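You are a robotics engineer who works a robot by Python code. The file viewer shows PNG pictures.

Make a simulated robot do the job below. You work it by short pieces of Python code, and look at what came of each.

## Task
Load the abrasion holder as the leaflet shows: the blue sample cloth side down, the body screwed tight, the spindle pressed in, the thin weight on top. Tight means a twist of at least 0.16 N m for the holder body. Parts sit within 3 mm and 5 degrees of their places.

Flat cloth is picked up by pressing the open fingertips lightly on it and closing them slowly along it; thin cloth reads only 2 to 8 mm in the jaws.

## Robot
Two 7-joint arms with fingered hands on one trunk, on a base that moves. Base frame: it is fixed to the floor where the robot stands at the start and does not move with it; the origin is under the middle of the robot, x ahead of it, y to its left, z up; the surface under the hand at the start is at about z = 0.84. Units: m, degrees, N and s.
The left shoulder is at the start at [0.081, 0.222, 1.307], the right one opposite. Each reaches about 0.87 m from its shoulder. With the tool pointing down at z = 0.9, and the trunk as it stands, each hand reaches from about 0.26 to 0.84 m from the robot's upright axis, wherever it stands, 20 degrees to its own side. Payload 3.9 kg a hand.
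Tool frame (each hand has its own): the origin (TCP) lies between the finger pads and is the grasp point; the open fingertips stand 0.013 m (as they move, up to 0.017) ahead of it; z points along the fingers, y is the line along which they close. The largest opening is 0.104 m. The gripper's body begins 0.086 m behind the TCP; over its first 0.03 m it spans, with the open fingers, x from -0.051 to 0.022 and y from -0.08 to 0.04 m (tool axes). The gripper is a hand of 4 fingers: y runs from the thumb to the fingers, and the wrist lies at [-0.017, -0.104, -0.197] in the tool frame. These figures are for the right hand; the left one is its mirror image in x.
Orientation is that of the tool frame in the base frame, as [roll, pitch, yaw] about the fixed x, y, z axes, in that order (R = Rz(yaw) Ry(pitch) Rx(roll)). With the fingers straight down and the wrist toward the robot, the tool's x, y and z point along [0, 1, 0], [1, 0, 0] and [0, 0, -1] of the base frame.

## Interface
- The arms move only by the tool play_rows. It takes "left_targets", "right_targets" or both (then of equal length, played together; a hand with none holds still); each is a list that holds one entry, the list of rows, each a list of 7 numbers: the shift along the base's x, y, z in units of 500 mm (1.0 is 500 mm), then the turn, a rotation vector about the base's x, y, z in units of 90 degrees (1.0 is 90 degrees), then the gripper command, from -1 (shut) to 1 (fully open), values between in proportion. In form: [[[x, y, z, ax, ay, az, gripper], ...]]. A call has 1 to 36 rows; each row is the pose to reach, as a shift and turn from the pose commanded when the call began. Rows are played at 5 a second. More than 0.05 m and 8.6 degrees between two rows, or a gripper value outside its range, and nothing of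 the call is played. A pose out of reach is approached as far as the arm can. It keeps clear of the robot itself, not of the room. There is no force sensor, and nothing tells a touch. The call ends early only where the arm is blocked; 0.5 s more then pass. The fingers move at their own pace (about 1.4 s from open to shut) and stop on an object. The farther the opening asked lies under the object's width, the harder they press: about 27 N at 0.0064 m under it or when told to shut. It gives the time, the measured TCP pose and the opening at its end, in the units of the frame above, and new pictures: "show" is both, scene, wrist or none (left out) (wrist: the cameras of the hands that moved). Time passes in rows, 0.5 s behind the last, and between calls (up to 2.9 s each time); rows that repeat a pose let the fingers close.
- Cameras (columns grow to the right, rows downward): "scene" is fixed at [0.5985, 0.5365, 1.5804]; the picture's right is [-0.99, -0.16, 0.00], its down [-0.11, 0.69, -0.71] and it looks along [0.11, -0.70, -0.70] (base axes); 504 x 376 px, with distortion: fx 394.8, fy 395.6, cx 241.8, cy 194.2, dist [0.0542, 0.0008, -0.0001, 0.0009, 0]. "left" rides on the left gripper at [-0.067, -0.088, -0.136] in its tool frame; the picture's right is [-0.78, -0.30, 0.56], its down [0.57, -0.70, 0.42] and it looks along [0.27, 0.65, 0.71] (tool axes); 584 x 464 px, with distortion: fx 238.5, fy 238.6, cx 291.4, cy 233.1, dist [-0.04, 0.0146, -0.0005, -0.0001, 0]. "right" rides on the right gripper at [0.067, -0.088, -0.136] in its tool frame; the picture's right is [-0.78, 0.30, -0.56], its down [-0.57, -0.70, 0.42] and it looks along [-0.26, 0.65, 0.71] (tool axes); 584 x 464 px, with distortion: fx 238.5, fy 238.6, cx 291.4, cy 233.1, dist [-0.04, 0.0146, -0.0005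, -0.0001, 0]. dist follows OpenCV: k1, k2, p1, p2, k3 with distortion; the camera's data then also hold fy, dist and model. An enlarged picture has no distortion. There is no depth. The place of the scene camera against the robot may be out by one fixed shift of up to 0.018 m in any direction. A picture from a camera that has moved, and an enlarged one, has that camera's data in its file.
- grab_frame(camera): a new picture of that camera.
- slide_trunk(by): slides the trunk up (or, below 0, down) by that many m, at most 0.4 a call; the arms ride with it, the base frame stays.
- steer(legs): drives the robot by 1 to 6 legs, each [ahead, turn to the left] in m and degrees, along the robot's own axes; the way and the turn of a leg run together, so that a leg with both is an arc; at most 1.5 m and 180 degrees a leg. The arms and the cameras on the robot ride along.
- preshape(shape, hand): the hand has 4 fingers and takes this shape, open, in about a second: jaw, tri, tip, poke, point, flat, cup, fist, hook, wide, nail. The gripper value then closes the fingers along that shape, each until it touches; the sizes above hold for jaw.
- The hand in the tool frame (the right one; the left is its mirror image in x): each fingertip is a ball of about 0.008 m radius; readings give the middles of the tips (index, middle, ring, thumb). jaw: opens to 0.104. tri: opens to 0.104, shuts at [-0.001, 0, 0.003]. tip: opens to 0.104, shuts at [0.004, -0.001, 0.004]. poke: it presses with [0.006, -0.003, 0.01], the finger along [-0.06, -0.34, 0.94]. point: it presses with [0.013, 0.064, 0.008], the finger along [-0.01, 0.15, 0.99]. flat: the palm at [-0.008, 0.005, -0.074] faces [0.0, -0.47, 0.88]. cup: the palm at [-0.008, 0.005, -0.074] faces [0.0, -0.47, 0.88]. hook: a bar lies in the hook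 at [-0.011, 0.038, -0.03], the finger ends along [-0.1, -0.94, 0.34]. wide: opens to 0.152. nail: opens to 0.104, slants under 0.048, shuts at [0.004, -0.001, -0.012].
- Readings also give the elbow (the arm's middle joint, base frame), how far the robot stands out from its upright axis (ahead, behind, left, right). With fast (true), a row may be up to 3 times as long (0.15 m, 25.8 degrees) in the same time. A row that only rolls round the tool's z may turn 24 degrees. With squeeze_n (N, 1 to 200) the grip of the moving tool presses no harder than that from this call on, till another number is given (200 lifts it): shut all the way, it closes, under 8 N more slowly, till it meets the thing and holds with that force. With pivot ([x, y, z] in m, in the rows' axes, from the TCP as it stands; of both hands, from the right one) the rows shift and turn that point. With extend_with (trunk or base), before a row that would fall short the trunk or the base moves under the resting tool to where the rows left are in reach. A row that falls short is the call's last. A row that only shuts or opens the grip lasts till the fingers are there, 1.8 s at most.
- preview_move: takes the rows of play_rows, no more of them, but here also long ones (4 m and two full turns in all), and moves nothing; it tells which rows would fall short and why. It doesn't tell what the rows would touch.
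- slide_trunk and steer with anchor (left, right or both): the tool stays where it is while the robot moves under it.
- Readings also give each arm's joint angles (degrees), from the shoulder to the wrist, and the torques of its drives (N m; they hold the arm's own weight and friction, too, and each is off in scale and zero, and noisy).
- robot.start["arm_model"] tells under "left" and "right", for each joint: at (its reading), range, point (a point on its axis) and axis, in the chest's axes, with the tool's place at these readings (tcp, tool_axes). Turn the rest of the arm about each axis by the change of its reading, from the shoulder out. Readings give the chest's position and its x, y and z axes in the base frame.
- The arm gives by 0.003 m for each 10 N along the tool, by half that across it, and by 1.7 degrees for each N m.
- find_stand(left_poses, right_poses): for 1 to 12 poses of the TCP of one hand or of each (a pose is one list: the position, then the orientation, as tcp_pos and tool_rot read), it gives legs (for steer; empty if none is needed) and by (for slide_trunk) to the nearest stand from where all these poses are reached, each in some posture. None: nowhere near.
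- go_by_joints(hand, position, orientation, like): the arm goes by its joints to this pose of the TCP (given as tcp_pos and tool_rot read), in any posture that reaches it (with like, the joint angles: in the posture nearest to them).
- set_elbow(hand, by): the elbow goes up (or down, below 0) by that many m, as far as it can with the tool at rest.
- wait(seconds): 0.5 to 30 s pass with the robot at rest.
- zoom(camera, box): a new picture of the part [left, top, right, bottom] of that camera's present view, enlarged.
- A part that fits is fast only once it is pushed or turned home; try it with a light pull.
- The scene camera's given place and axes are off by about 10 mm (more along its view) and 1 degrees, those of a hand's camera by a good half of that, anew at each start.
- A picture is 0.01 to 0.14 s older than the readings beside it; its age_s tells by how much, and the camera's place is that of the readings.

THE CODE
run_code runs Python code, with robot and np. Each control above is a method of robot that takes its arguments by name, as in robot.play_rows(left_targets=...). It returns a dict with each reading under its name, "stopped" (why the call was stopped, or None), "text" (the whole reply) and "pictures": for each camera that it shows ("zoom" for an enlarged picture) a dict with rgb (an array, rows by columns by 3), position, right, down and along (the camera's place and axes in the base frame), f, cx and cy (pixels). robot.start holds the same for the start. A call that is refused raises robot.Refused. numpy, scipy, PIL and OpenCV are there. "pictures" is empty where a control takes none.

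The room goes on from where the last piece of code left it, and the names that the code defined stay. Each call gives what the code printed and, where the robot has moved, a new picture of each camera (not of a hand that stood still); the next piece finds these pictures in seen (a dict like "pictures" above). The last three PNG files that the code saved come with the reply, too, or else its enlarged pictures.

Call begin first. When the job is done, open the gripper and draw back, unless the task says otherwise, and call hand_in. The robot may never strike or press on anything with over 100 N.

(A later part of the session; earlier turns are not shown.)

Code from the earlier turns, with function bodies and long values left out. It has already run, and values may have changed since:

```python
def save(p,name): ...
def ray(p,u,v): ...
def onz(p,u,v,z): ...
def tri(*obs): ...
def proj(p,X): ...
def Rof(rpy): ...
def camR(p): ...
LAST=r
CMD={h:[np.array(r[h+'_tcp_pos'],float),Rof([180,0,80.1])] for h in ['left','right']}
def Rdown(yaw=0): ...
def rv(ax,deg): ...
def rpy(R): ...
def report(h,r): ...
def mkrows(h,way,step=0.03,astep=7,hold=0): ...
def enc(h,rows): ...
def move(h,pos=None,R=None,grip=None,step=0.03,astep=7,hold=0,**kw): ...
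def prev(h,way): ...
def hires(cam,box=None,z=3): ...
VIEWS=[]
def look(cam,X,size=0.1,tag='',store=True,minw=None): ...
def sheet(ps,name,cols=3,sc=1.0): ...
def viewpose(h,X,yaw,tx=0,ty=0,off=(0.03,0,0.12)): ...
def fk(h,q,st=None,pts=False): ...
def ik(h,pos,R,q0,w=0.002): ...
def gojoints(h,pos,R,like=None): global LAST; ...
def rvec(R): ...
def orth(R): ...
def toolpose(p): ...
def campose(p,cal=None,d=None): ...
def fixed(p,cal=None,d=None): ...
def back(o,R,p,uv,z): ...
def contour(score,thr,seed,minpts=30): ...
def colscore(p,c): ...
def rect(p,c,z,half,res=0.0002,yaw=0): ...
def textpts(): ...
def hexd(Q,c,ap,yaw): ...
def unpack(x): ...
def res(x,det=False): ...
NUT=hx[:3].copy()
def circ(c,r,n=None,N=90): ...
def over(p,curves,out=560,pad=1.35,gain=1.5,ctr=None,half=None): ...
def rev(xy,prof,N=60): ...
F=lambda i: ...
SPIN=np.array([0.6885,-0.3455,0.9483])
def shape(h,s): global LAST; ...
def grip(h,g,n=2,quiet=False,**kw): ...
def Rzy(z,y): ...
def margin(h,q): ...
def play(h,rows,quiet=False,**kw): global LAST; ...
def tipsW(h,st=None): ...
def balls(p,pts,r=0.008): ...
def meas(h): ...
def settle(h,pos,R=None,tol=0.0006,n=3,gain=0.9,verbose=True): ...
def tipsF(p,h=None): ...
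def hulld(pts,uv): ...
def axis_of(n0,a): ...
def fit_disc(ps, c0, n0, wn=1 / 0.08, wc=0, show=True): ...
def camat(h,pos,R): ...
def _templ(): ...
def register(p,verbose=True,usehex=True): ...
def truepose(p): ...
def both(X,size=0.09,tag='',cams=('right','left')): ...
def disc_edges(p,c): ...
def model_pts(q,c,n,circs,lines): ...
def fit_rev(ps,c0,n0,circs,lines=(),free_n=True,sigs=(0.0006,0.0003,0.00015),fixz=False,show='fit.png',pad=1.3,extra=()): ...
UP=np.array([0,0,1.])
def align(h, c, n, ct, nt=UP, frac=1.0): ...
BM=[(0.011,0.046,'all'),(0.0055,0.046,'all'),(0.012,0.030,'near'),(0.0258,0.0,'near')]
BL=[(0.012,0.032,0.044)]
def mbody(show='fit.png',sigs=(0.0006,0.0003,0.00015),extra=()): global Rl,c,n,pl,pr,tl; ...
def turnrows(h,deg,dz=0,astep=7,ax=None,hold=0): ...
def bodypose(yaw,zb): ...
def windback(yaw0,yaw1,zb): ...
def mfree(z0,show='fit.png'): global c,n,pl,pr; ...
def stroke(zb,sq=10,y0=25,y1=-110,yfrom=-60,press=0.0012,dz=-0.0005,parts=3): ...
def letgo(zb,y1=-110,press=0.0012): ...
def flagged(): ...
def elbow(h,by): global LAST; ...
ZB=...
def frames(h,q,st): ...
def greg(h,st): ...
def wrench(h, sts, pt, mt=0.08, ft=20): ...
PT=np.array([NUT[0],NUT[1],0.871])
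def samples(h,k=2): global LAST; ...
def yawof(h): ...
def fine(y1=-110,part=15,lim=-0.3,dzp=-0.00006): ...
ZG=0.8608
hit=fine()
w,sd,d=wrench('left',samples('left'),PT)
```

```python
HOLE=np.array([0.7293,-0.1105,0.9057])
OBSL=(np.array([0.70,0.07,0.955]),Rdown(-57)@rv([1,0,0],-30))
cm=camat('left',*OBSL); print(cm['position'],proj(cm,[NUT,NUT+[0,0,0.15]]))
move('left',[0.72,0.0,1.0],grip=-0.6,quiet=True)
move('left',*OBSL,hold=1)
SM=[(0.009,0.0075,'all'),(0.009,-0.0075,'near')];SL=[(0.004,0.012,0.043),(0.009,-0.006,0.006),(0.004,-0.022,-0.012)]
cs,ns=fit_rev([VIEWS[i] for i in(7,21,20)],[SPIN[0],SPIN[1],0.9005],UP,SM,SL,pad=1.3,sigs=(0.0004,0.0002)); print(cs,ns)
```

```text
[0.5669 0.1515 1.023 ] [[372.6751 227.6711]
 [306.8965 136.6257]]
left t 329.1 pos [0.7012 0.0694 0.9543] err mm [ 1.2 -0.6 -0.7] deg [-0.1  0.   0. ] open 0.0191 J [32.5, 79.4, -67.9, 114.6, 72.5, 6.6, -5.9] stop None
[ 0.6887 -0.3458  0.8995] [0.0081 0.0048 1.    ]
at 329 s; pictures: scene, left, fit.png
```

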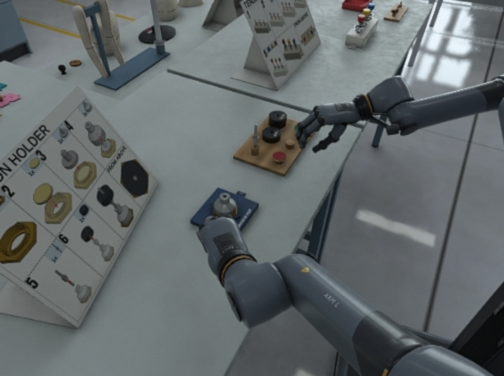

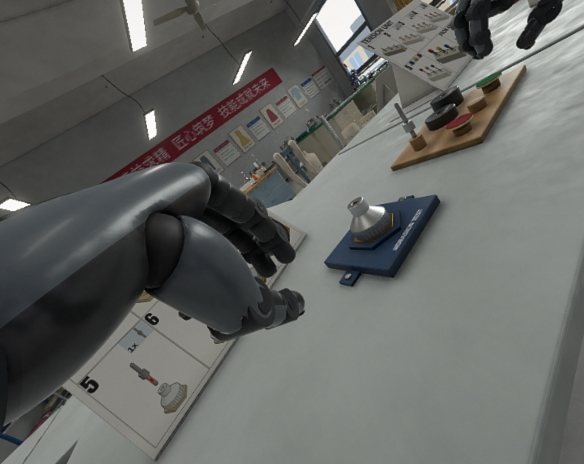

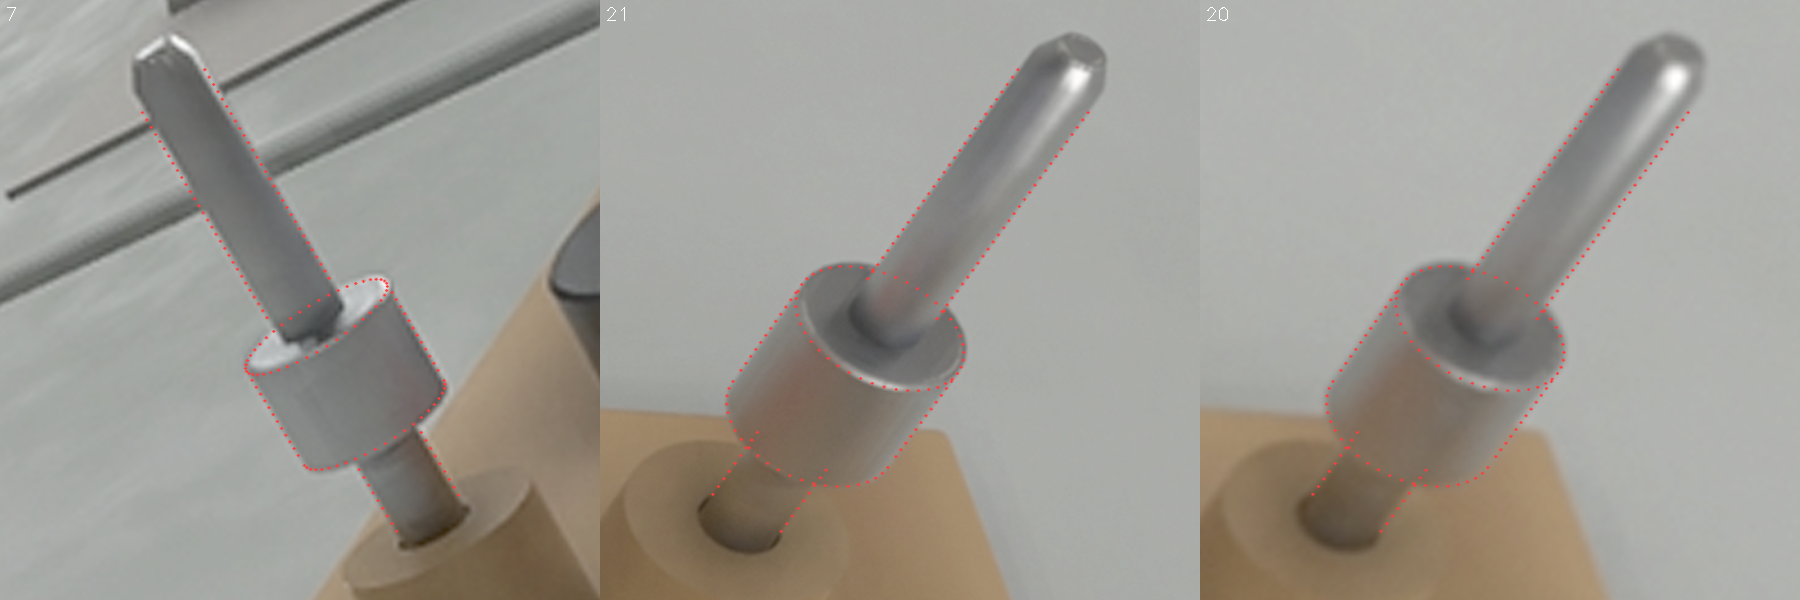

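```python
RS=Rdown(25); OS=np.array([-0.0013,-0.001,0.0037])
TS=np.array([cs[0],cs[1],0.9002])-RS@OS
move('right',[0.56,-0.30,1.03],Rdown(20),grip=-0.2,quiet=True)
move('right',TS+[0,0,0.12],RS,quiet=True)
move('right',TS+[0,0,0.03],step=0.02,quiet=True)
move('right',TS,step=0.01,hold=2)
pr=look('right',cs,0.10,'spin');pl=look('left',cs,0.10,'spin'); t,Rm=truepose(pr); print(Rm.T@(cs-t),LAST['right_fingertips'])
sheet([over(p,[model_pts(fixed(p),cs,ns,SM,SL)[0]]+balls(p,tipsF(pr)[[0,1,3]]),600,1.2,1.6) for p in(pr,pl)],'b.png')
```

```text
right t 334.6 pos [ 0.6892 -0.3454  0.9034] err mm [ 0.2 -1.2 -0.5] deg [0.  0.1 0.1] open 0.0405 J [27.0, 52.1, -41.4, 96.1, 55.5, -47.4, 2.5] stop None
[-0.0008 -0.0006  0.0039] [[0.0081, 0.0286, 0.0043], [-0.0104, 0.0279, 0.0039], [-0.0299, -0.0078, -0.0539], [-0.0001, -0.03, 0.0034]]
at 335 s; pictures: scene, right, b.png
```

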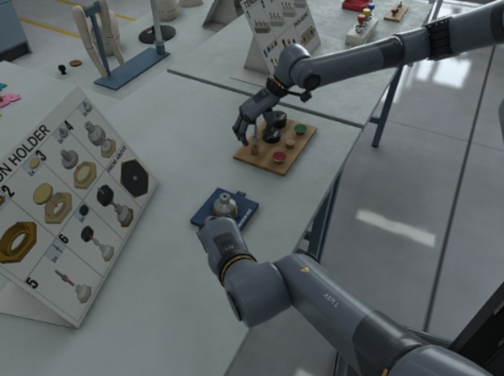

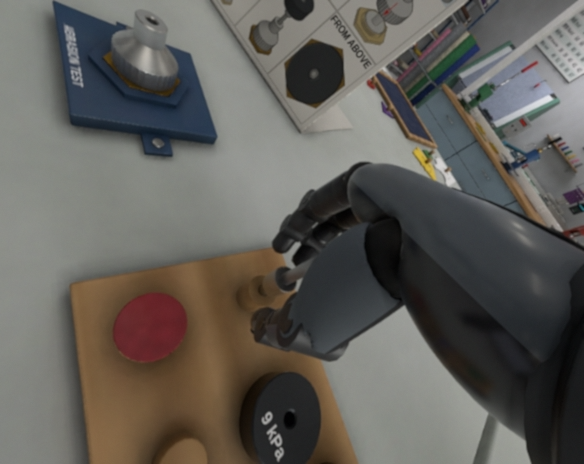

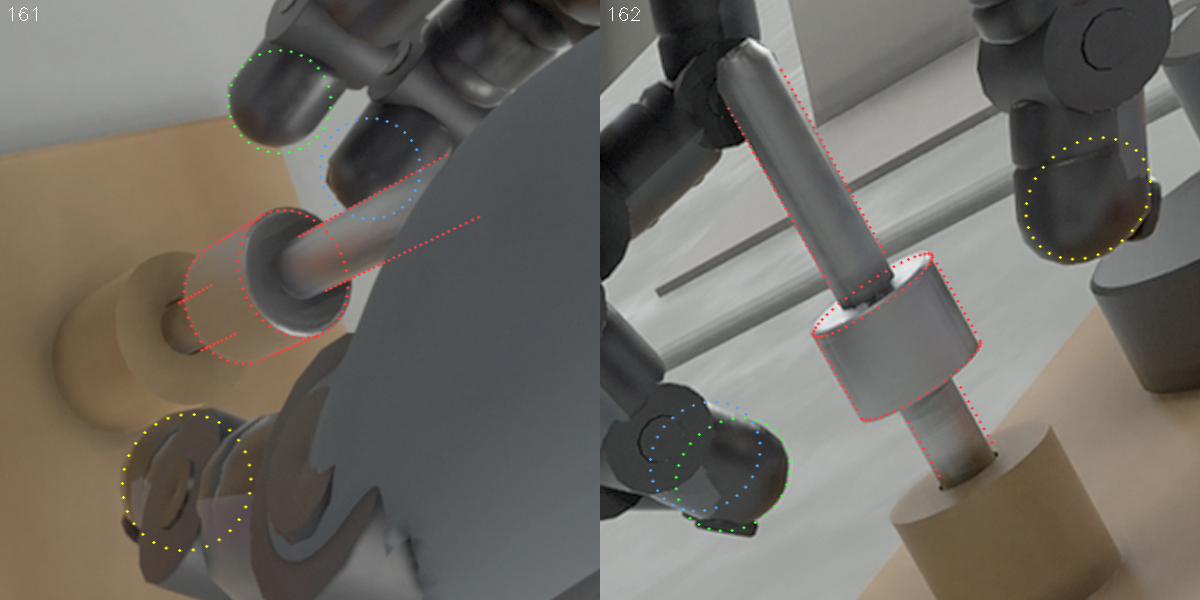

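```python
print(np.round(wrench('right',samples('right',1),cs)[0],2))
r=grip('right',-1,3,squeeze_n=10)
print(np.round(wrench('right',samples('right',1),cs)[0],2))
move('right',CMD['right'][0]+[0,0,0.006],step=0.003,hold=1)
print(np.round(wrench('right',[LAST],cs)[0],2))
X=cs+[0,0,0.006]
pr=look('right',X,0.10,'spin');pl=look('left',X,0.10,'spin'); t,Rm=truepose(pr)
sheet([over(p,[model_pts(fixed(p),X,ns,SM,SL)[0]]+balls(p,tipsF(pr)[[0,1,3]]),600,1.2,1.6) for p in(pr,pl)],'b.png')
```

```text
[-0.26 -0.08  0.51 -0.02 -0.01 -0.04]
right g -1 open 0.0093 [[0.008, 0.0121, 0.0039], [-0.0112, 0.0089, 0.0039], [-0.0295, -0.0067, -0.0579], [-0.0005, -0.0161, 0.0034]]
[-0.27  0.15 -0.18 -0.    0.   -0.02]
right t 338.8 pos [ 0.6885 -0.3449  0.9104] err mm [-0.5 -0.7  0.5] deg [0.  0.1 0.1] open 0.0083 J [27.1, 52.7, -40.9, 97.1, 55.6, -48.1, 2.9] stop None
[ 0.44  0.35 -0.13  0.02  0.02  0.05]
at 339 s; pictures: scene, right, b.png
```

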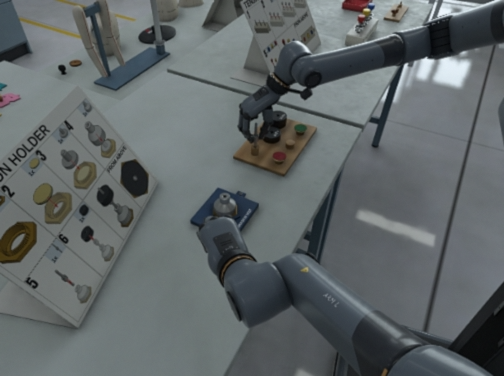

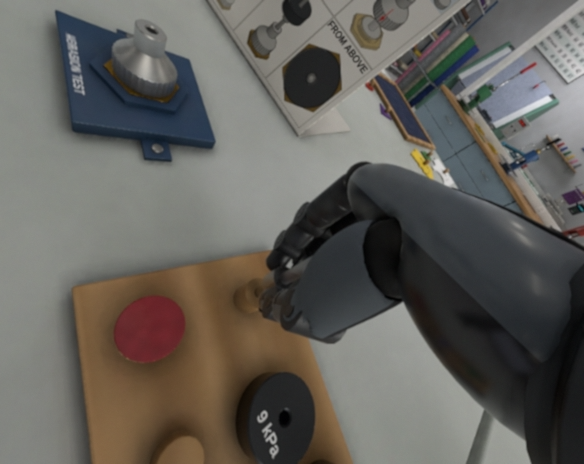

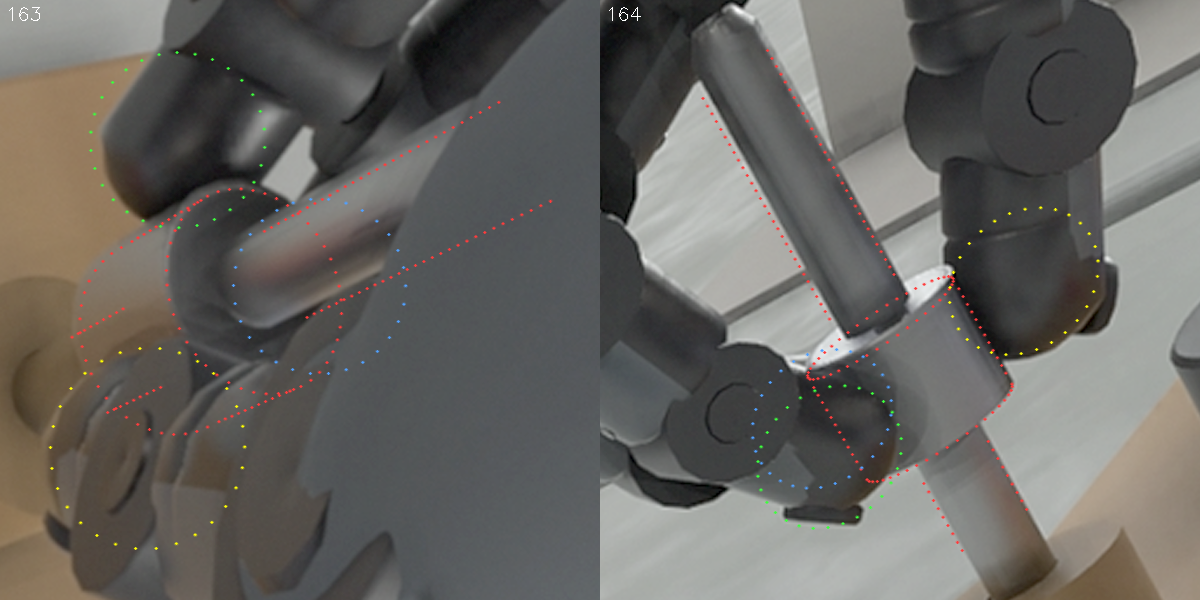

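```python
move('right',CMD['right'][0]+[0,0,0.03],step=0.004,quiet=True)
move('right',CMD['right'][0]+[0,0,0.05],step=0.012,hold=1)
print(LAST['right_fingertips'])
RS2=Rdown(45)
move('right',np.array([HOLE[0],HOLE[1],0.99])-RS2@OS,RS2,step=0.015,astep=4,quiet=True)
move('right',np.array([HOLE[0],HOLE[1],0.968])-RS2@OS,step=0.008,hold=2)
print(LAST['right_fingertips'])
X=np.array([HOLE[0],HOLE[1],0.955])
pr,pl=both(X,0.13,'spin')
sheet([pr,pl,look('scene',X,0.13)],'b.png')
```

```text
right t 342.2 pos [ 0.6886 -0.3448  0.9905] err mm [-0.4 -0.6  0.6] deg [-0.   0.1  0.1] open 0.0088 J [30.5, 58.9, -37.1, 105.1, 60.9, -55.2, 6.5] stop None
[[0.0073, 0.0119, 0.004], [-0.0105, 0.0083, 0.0043], [-0.0296, -0.0044, -0.0639], [0.0005, -0.0151, 0.0026]]
right t 347.1 pos [ 0.7313 -0.1088  0.9722] err mm [2.2 0.1 0.5] deg [-0.3  0.1 -0.3] open 0.0098 J [47.7, 31.2, -52.8, 91.7, 54.0, -58.5, 3.9] stop None
[[0.0073, 0.0119, 0.004], [-0.0114, 0.008, 0.0039], [-0.0296, -0.0044, -0.0639], [-0.0012, -0.0159, 0.0025]]
  reg right 2 52 [-0.69  0.23 -0.1 ] cost 8.0
  reg left 2 39 [-0.24 -0.1  -0.01] cost 3.1
at 347 s; pictures: scene, right, b.png
```

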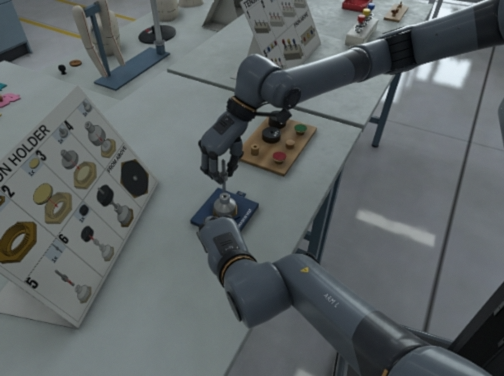

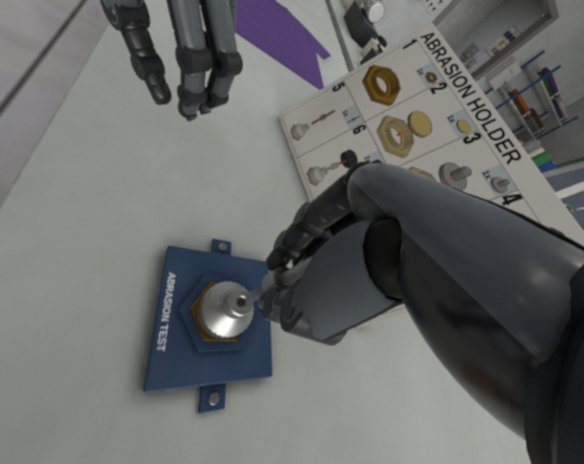

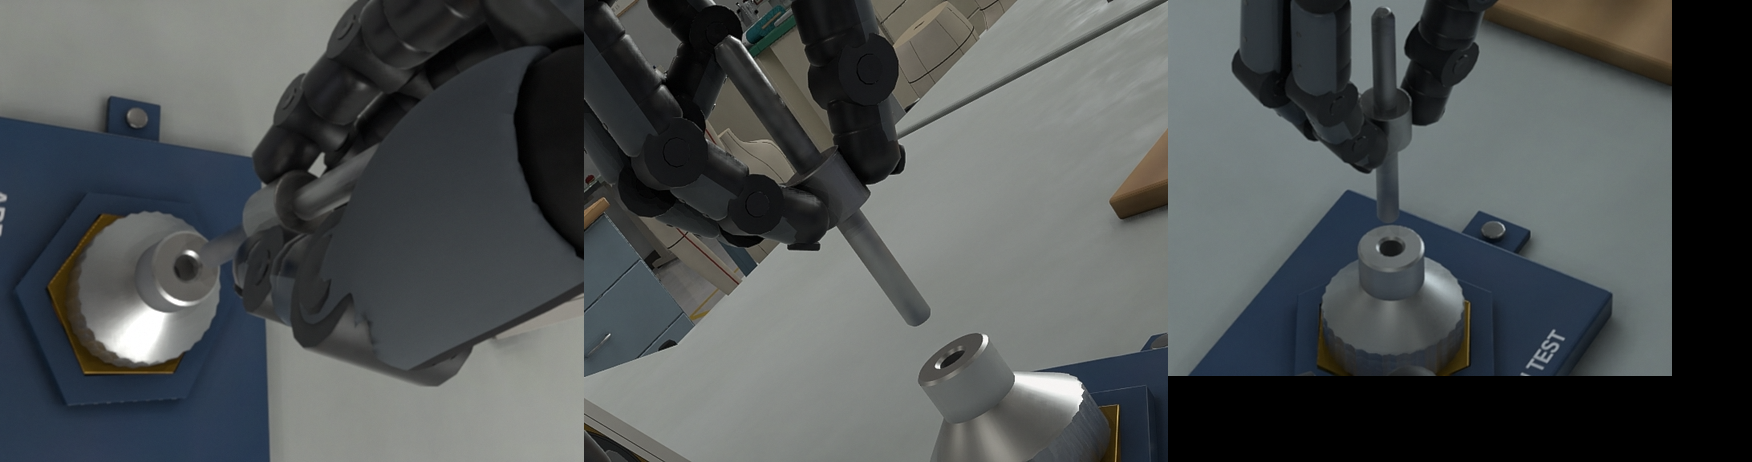

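```python
SM=[(0.009,0.008,'all'),(0.009,-0.008,'near')];SL=[(0.0039,0.011,0.043),(0.009,-0.006,0.006),(0.004,-0.044,-0.011)]
t,Rm=truepose(pr)
c,n=fit_rev([pr,pl],t+Rm@np.array([-0.002,-0.001,0.004]),UP,SM,SL,pad=1.3,show='a.png'); print(c,n,'tool',Rm.T@(c-t),Rm.T@n)
cb2,_=fit_rev([pr,pl],[HOLE[0],HOLE[1],0.8597],UP,BM[:3],BL,free_n=False,pad=1.3,sigs=(0.0003,0.00015),show='b.png'); print(cb2)
# tip
q=fixed(pl); o,d=ray(q,919-584,321); 
s_=np.linalg.lstsq(np.stack([n,-d],1),o-c,rcond=None)[0]; print('tip at',s_[0])
```

```text
[ 0.7294 -0.1095  0.9688] [-0.0136  0.0193  0.9997] tool [-0.0001 -0.0009  0.0032] [ 0.0212 -0.0005 -0.9998]
[ 0.7294 -0.1104  0.8598]
tip at -0.04818228351878049
at 347 s; pictures: a.png, b.png
```

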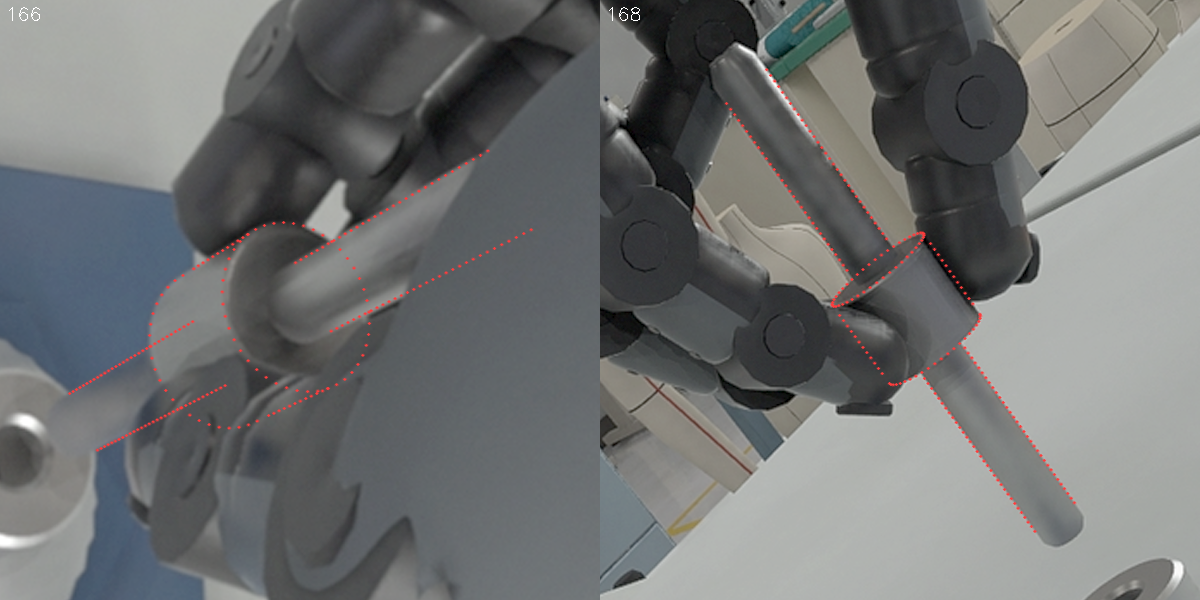

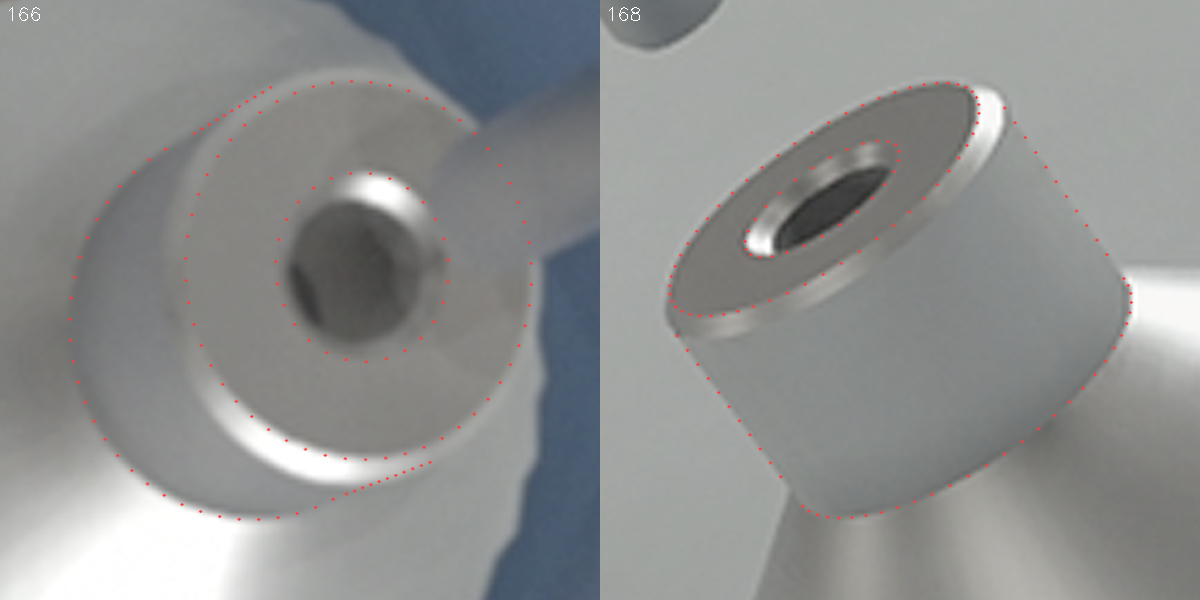

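```python
HOLE=np.array([0.7294,-0.1104,0.9058]); LT=0.048
OSP=Rm.T@(c-t);NSP=Rm.T@n
def mspin(show='a.png',lines=None,sigs=(0.0004,0.00015)):
    global c,n,t,Rm,pr,pl,OSP,NSP
    pr,pl=both(CMD['right'][0]+[0,0,-0.012],0.125,'spin'); t,Rm=truepose(pr)
    c0=t+Rm@OSP; low=max(-0.044,HOLE[2]+0.004-c0[2])
    L=SL[:2]+[(0.004,low,-0.011)]
    c,n=fit_rev([pr,pl],c0,Rm@NSP,SM,L,pad=1.4,show=show,sigs=sigs,extra=rev(HOLE,[(0.0055,HOLE[2])],30))
    OSP=Rm.T@(c-t);NSP=Rm.T@n
    print('collar',c,n,'tip-hole',np.round((c-LT*n-HOLE)*1e3,2),'tool',OSP,NSP,'tool-cmd',np.round((t-CMD['right'][0])*1e3,1))
p_,R_=align('right',c-LT*n,n,HOLE+[0,0,0.0022])
move('right',p_,R_,step=0.003,hold=2)
mspin()
```

```text
right t 348.8 pos [ 0.7289 -0.108   0.9589] err mm [-0.3  1.8  0. ] deg [-0.  0. -0.] open 0.0098 J [46.8, 30.7, -52.8, 90.1, 55.4, -56.8, 2.1] stop None
  reg right 2 49 [ 0.11 -0.34  0.2 ] cost 6.8
  reg left 2 39 [-0.29 -0.18  0.05] cost 3.2
collar [ 0.7284 -0.1094  0.9557] [ 0.0003 -0.0047  1.    ] tip-hole [-1.03  1.2   1.92] tool [-0.0001 -0.0009  0.0028] [ 0.0189  0.0015 -0.9998] tool-cmd [-0.2  1.1 -0.4]
at 349 s; pictures: scene, right, a.png
```

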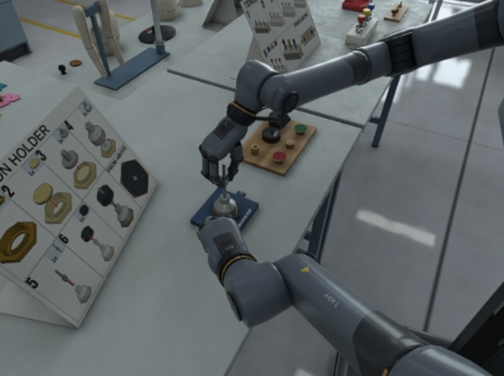

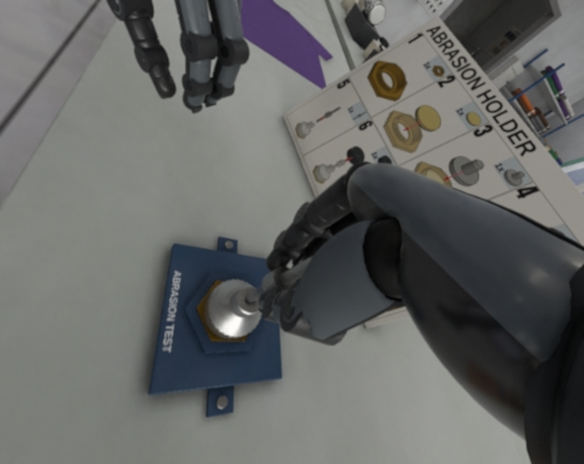

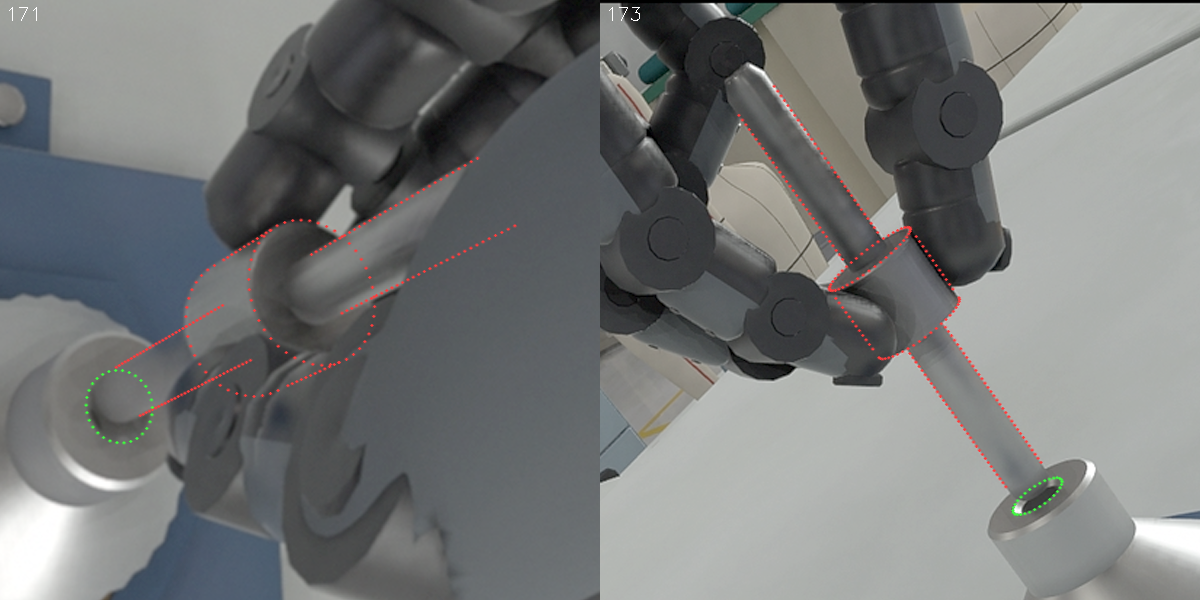

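```python
e=HOLE-(c-LT*n)
move('right',CMD['right'][0]+[0.8*e[0],0.8*e[1],-0.0005],step=0.002,hold=2)
mspin()
```

```text
right t 349.4 pos [ 0.7312 -0.1093  0.9576] err mm [ 1.2  1.5 -0.8] deg [-0.  0. -0.] open 0.0098 J [46.9, 30.6, -52.8, 89.7, 55.6, -56.7, 1.8] stop None
  reg right 2 50 [-0.13 -0.67  0.13] cost 7.9
  reg left 2 39 [-0.23 -0.15  0.05] cost 3.4
collar [ 0.7301 -0.1107  0.9551] [ 0.     -0.0046  1.    ] tip-hole [ 0.66 -0.07  1.31] tool [-0.     -0.0009  0.0026] [ 0.0198  0.0005 -0.9998] tool-cmd [ 0.8  0.8 -0.7]
at 349 s; pictures: scene, a.png
```

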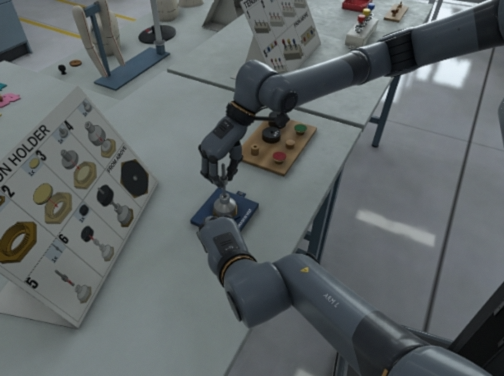

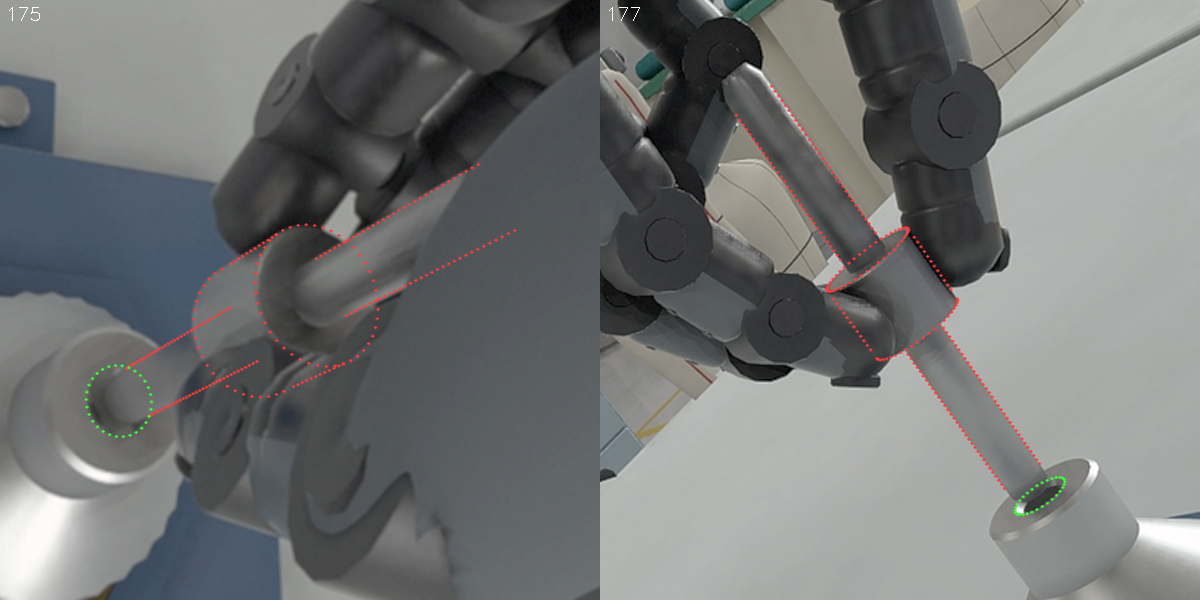

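```python
def feed(h,total,step,flim,pt,dxy=(0,0)):
    done=0
    while done<total-1e-6:
        r=move(h,CMD[h][0]+[dxy[0] if done==0 else 0,dxy[1] if done==0 else 0,-step],step=step/2+1e-6,quiet=True); done+=step
        w,sd,d=wrench(h,[r],pt); T=r[h+'_fingertips']
        print(round(done*1e3,1),'z',r[h+'_tcp_pos'][2],'err',np.round((np.array(r[h+'_tcp_pos'])-CMD[h][0])*1e3,1),'w',np.round(w,2),r[h+'_opening'],T[0],T[1],T[3])
        if -w[2]>flim or np.linalg.norm(w[:2])>8: return True
    return False
hit=feed('right',0.012,0.002,5,HOLE,(-0.0004,0))
mspin()
```

```text
2.0 z 0.9567 err [ 1.5 -0.6  0.3] w [ 0.08  0.36  0.33  0.01  0.   -0.02] 0.0098 [0.0073, 0.0119, 0.004] [-0.0114, 0.008, 0.0039] [-0.0012, -0.0159, 0.0025]
4.0 z 0.9549 err [ 2.3 -0.1  0.5] w [ 0.18  0.14  0.48 -0.01  0.02  0.05] 0.0098 [0.0073, 0.0119, 0.004] [-0.0114, 0.008, 0.0039] [-0.0012, -0.0159, 0.0025]
6.0 z 0.9518 err [ 1.8  1.  -0.6] w [0.41 0.34 0.25 0.02 0.03 0.07] 0.0098 [0.0073, 0.0119, 0.004] [-0.0114, 0.008, 0.0039] [-0.0012, -0.0159, 0.0025]
8.0 z 0.9506 err [0.7 0.8 0.2] w [ 0.01 -0.03  0.8   0.02 -0.    0.09] 0.0098 [0.0073, 0.0119, 0.004] [-0.0114, 0.008, 0.0039] [-0.0012, -0.0159, 0.0025]
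10.0 z 0.949 err [ 0.3 -0.6  0.6] w [0.33 0.32 0.27 0.   0.03 0.07] 0.0098 [0.0073, 0.0119, 0.004] [-0.0114, 0.008, 0.0039] [-0.0012, -0.0159, 0.0025]
12.0 z 0.9464 err [-0.6 -0.4  0. ] w [ 0.84  0.29 -0.76 -0.02  0.01  0.01] 0.0098 [0.0073, 0.0119, 0.004] [-0.0114, 0.008, 0.0039] [-0.0012, -0.0159, 0.0025]
  reg right 2 49 [0.23 0.12 0.23] cost 6.1
  reg left 2 39 [-0.18 -0.22  0.13] cost 2.8
collar [ 0.7289 -0.111   0.9435] [-0.0062 -0.0075  1.    ] tip-hole [ -0.23  -0.28 -10.29] tool [-0.0001 -0.0009  0.0028] [ 0.0226 -0.0056 -0.9997] tool-cmd [-0.1  0.4 -0.1]
at 354 s; pictures: scene, right, a.png
```

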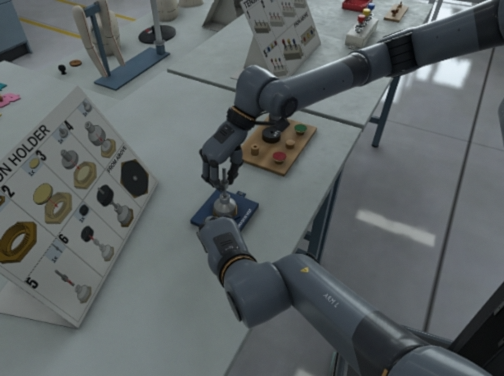

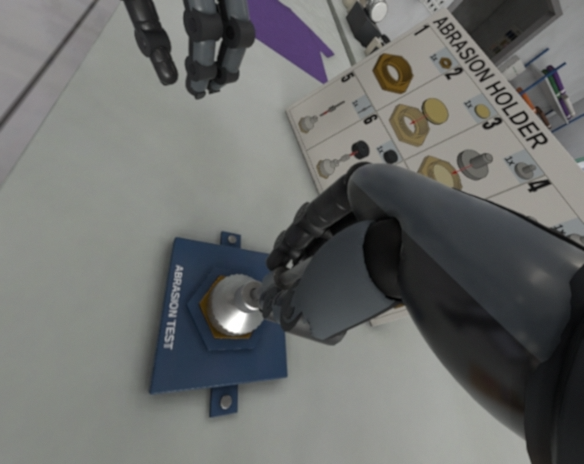

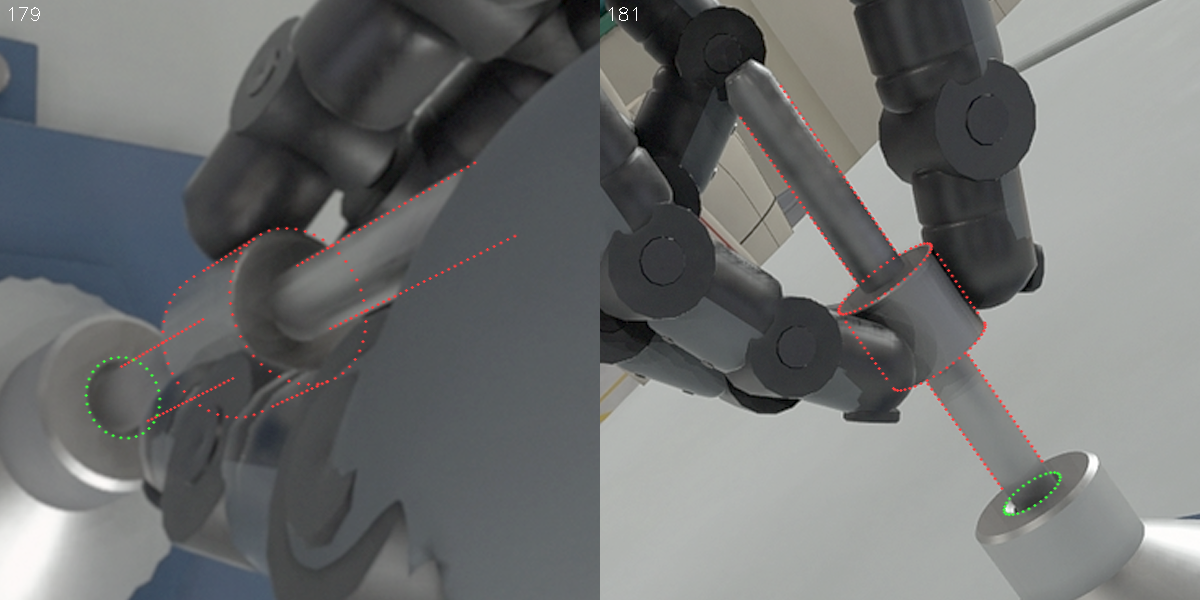

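```python
hit=feed('right',0.012,0.0015,5,HOLE,(0.0002,0.0002))
mspin()
```

```text
1.5 z 0.9445 err [-0.1 -1.6 -0.4] w [ 0.6   0.33  0.1  -0.01  0.02  0.06] 0.0098 [0.0073, 0.0119, 0.004] [-0.0114, 0.008, 0.0039] [-0.0012, -0.0159, 0.0025]
3.0 z 0.9437 err [0.8 0.7 0.3] w [ 0.26  0.13  0.57 -0.01  0.02  0.03] 0.0098 [0.0073, 0.0119, 0.004] [-0.0114, 0.008, 0.0039] [-0.0012, -0.0159, 0.0025]
4.5 z 0.9415 err [-1.9 -0.9 -0.4] w [-0.24 -0.31  0.84 -0.01 -0.02 -0.07] 0.0098 [0.0073, 0.0119, 0.004] [-0.0114, 0.008, 0.0039] [-0.0012, -0.0159, 0.0025]
6.0 z 0.9413 err [-0.8 -0.2  0.9] w [-0.24 -0.13 -0.1   0.01  0.03  0.09] 0.0099 [0.0073, 0.0119, 0.004] [-0.0114, 0.008, 0.0039] [-0.0012, -0.0159, 0.0025]
7.5 z 0.9413 err [-0.5  0.2  2.4] w [-0.45 -0.33 -1.88 -0.01  0.03  0.01] 0.0102 [0.0073, 0.0119, 0.004] [-0.0114, 0.008, 0.0039] [-0.0012, -0.0159, 0.0025]
9.0 z 0.9405 err [0.2 0.2 3.1] w [ 0.56  0.6  -5.63 -0.03  0.   -0.07] 0.0104 [0.0083, 0.0122, 0.0041] [-0.0112, 0.007, 0.0033] [-0.0012, -0.0159, 0.0025]
  reg right 2 53 [0.65 0.53 0.19] cost 11.3
  reg left 2 39 [-0.04 -0.09  0.1 ] cost 2.3
collar [ 0.7295 -0.1106  0.938 ] [0.0009 0.0022 1.    ] tip-hole [  0.06  -0.27 -15.78] tool [-0.0001 -0.001   0.0026] [ 0.0234  0.0078 -0.9997] tool-cmd [0.4 0.8 3.2]
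at 358 s; pictures: scene, right, a.png
```

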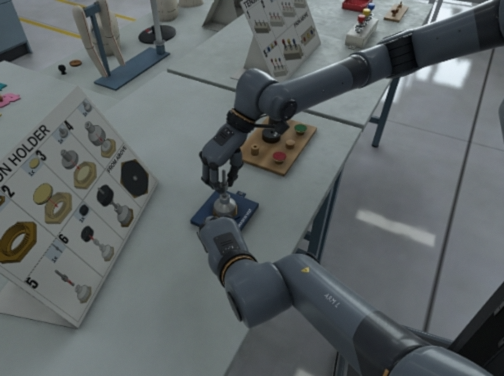

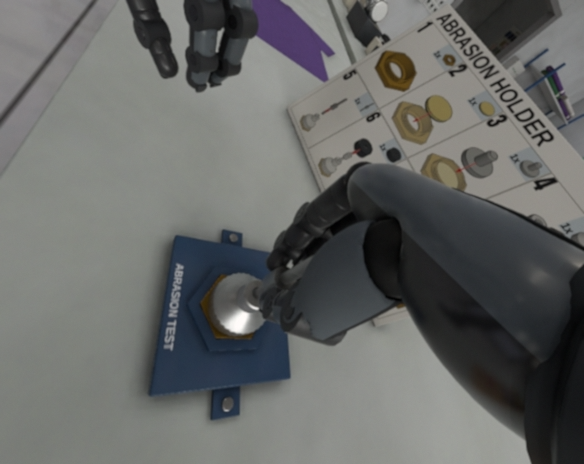

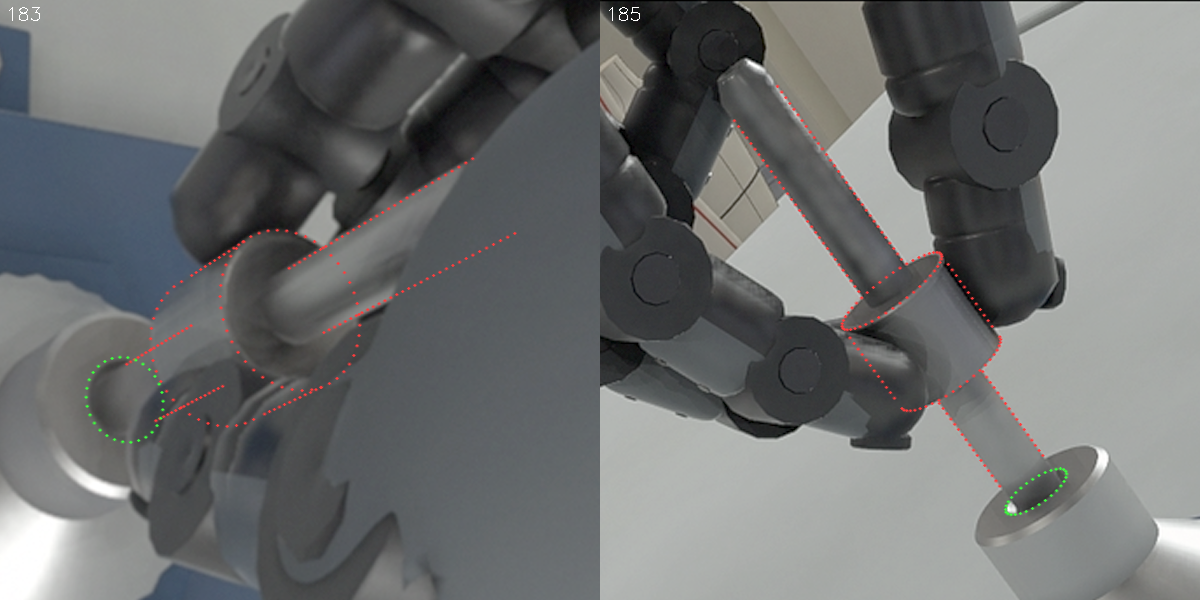

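```python
r=grip('right',-1,2,squeeze_n=22)
print(np.round(wrench('right',[r],HOLE)[0],2))
hit=feed('right',0.012,0.0015,17,HOLE)
mspin()
```

```text
right g -1 open 0.0083 [[0.0074, 0.0111, 0.0025], [-0.0112, 0.007, 0.0033], [-0.0296, -0.0044, -0.0639], [0.0005, -0.0143, 0.0026]]
[ 0.01  0.18 -4.73 -0.02 -0.   -0.03]
1.5 z 0.9404 err [0.1 0.  4.5] w [ 2.04  0.31 -8.06 -0.    0.01  0.02] 0.0082 [0.0074, 0.0111, 0.0025] [-0.0112, 0.007, 0.0033] [0.0005, -0.0143, 0.0026]
3.0 z 0.9402 err [ 0.  -0.2  5.8] w [ 1.23  0.2  -9.86 -0.01  0.01  0.01] 0.0083 [0.0074, 0.0111, 0.0025] [-0.0112, 0.007, 0.0033] [0.0005, -0.0143, 0.0026]
4.5 z 0.94 err [0.2 0.  7.1] w [  2.4    0.86 -12.63  -0.01   0.02   0.02] 0.0088 [0.0074, 0.0111, 0.0025] [-0.0112, 0.007, 0.0033] [0.0005, -0.0143, 0.0026]
6.0 z 0.9396 err [0.  0.2 8.2] w [  2.56   1.24 -14.13  -0.02   0.01  -0.01] 0.0088 [0.0074, 0.0111, 0.0025] [-0.0112, 0.007, 0.0033] [0.0005, -0.0143, 0.0026]
7.5 z 0.9395 err [0.  0.2 9.6] w [  2.     1.3  -14.87  -0.01   0.02   0.02] 0.0089 [0.0074, 0.0111, 0.0025] [-0.0112, 0.007, 0.0033] [0.0005, -0.0143, 0.0026]
9.0 z 0.9392 err [ 0.1  0.3 10.8] w [  1.87   1.75 -17.28  -0.02   0.    -0.04] 0.0089 [0.0074, 0.0111, 0.0025] [-0.0112, 0.007, 0.0033] [0.0005, -0.0143, 0.0026]
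  reg right 2 51 [0.57 0.41 0.19] cost 9.1
  reg left 2 39 [ 0.02  0.23 -0.19] cost 3.3
collar [ 0.7295 -0.1105  0.9378] [-0.0001  0.005   1.    ] tip-hole [  0.12  -0.35 -15.99] tool [-0.0001 -0.0009  0.0018] [ 0.0214  0.0165 -0.9996] tool-cmd [ 0.3  0.8 11.2]
at 362 s; pictures: scene, a.png
```

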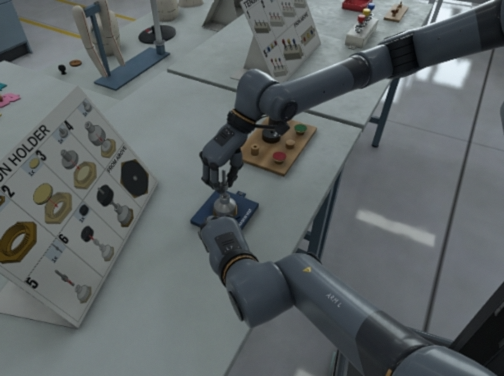

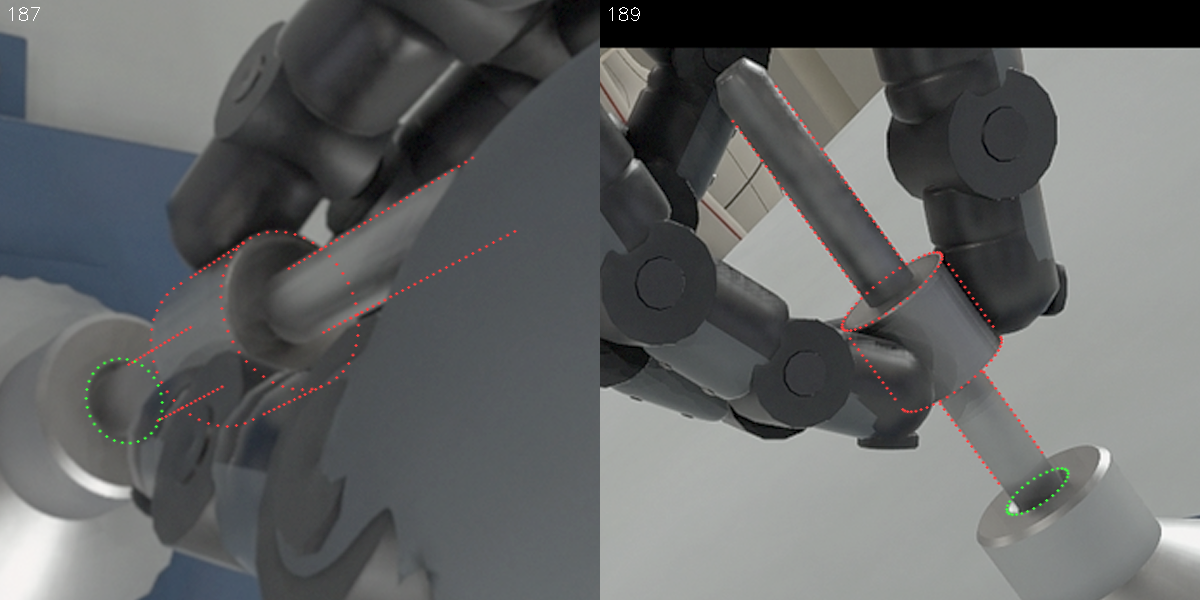

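```python
move('right',CMD['right'][0]+[0,0,0.0095],step=0.002,hold=1)
print(np.round(wrench('right',samples('right',1),HOLE)[0],2))
for k in range(4):
    r=move('right',CMD['right'][0]+[0,0,0.0012],quiet=True,hold=1)
    w=wrench('right',[r],HOLE)[0]; print(k,r['right_tcp_pos'],np.round((np.array(r['right_tcp_pos'])-CMD['right'][0])*1e3,1),np.round(w,2))
    if w[2]>3.5: break
mspin()
```

```text
right t 363.3 pos [ 0.73   -0.1103  0.9396] err mm [0.2 0.3 1.7] deg [-0.1 -0.2  0.1] open 0.0078 J [46.4, 30.2, -54.4, 87.9, 55.2, -54.2, 1.2] stop None
[ 0.18  0.85 -5.79  0.    0.02  0.  ]
0 [0.7301, -0.1103, 0.9397] [0.3 0.3 0.6] [-0.49  0.04 -2.01 -0.   -0.01 -0.04]
1 [0.73, -0.1104, 0.9398] [ 0.2  0.2 -0.5] [-0.79 -0.22 -0.08 -0.   -0.   -0.04]
2 [0.73, -0.1104, 0.9399] [ 0.2  0.2 -1.6] [-0.45 -0.33  1.82 -0.   -0.   -0.05]
3 [0.7307, -0.1105, 0.9408] [ 0.9  0.1 -1.9] [-0.35 -0.27  3.89  0.01  0.01  0.01]
  reg right 2 49 [-0.25  0.05  0.02] cost 6.5
  reg left 2 39 [0.37 0.19 0.01] cost 3.8
collar [ 0.7296 -0.1107  0.938 ] [ 0.0049 -0.0019  1.    ] tip-hole [ -0.02  -0.17 -15.79] tool [ 0.     -0.0003  0.003 ] [ 0.0179  0.0058 -0.9998] tool-cmd [ 0.1  0.1 -1.7]
at 366 s; pictures: scene, a.png
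```

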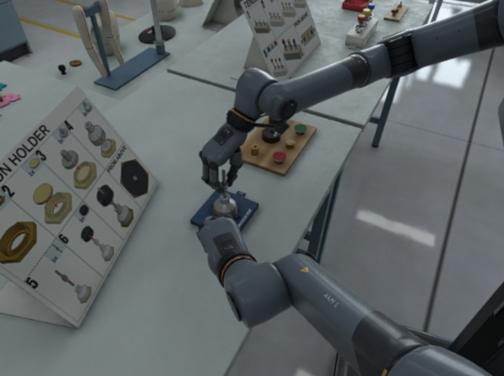

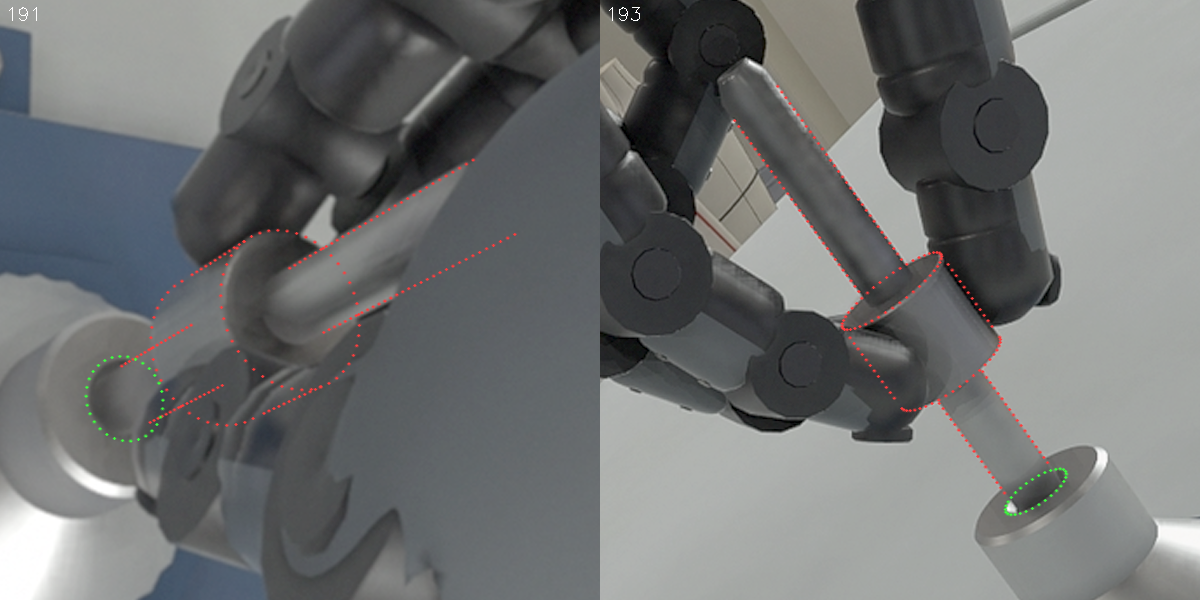

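```python
move('right',CMD['right'][0]+[0,0,-0.003],step=0.0015,hold=1)
print(np.round(wrench('right',[LAST],HOLE)[0],2))
grip('right',-0.1,2)
move('right',CMD['right'][0]+[0,0,0.03],step=0.01,quiet=True)
move('right',CMD['right'][0]+[0,0,0.07],step=0.02,hold=1)
pr,pl=both(np.array([HOLE[0],HOLE[1],0.93]),0.15,'asm')
c,n=fit_rev([pr,pl],c,UP,SM,SL[:2]+[(0.004,-0.028,-0.011)],pad=1.7,show='a.png',sigs=(0.0004,0.00015)); print(c,n)
```

```text
right t 366.6 pos [ 0.7305 -0.1104  0.9404] err mm [0.7 0.2 0.7] deg [ 0.  -0.2 -0. ] open 0.0073 J [46.3, 30.3, -54.4, 88.1, 55.2, -54.3, 1.3] stop None
[ 0.24  0.27 -1.9  -0.01  0.03  0.05]
right g -0.1 open 0.0467 [[0.0101, 0.0309, 0.0041], [-0.0111, 0.032, 0.0043], [-0.0303, -0.0074, -0.0544], [0.0001, -0.0324, 0.0022]]
right t 370.7 pos [ 0.7311 -0.1113  1.0376] err mm [ 1.3 -0.7 -2.1] deg [-0.  -0.1 -0. ] open 0.0467 J [51.9, 33.8, -48.8, 95.8, 59.9, -64.5, 5.3] stop None
  reg right 2 57 [0.33 0.8  0.25] cost 14.1
  reg left 2 39 [0.48 0.2  0.06] cost 4.6
[ 0.7293 -0.1105  0.938 ] [0.0027 0.0016 1.    ]
at 371 s; pictures: scene, right, a.png
```

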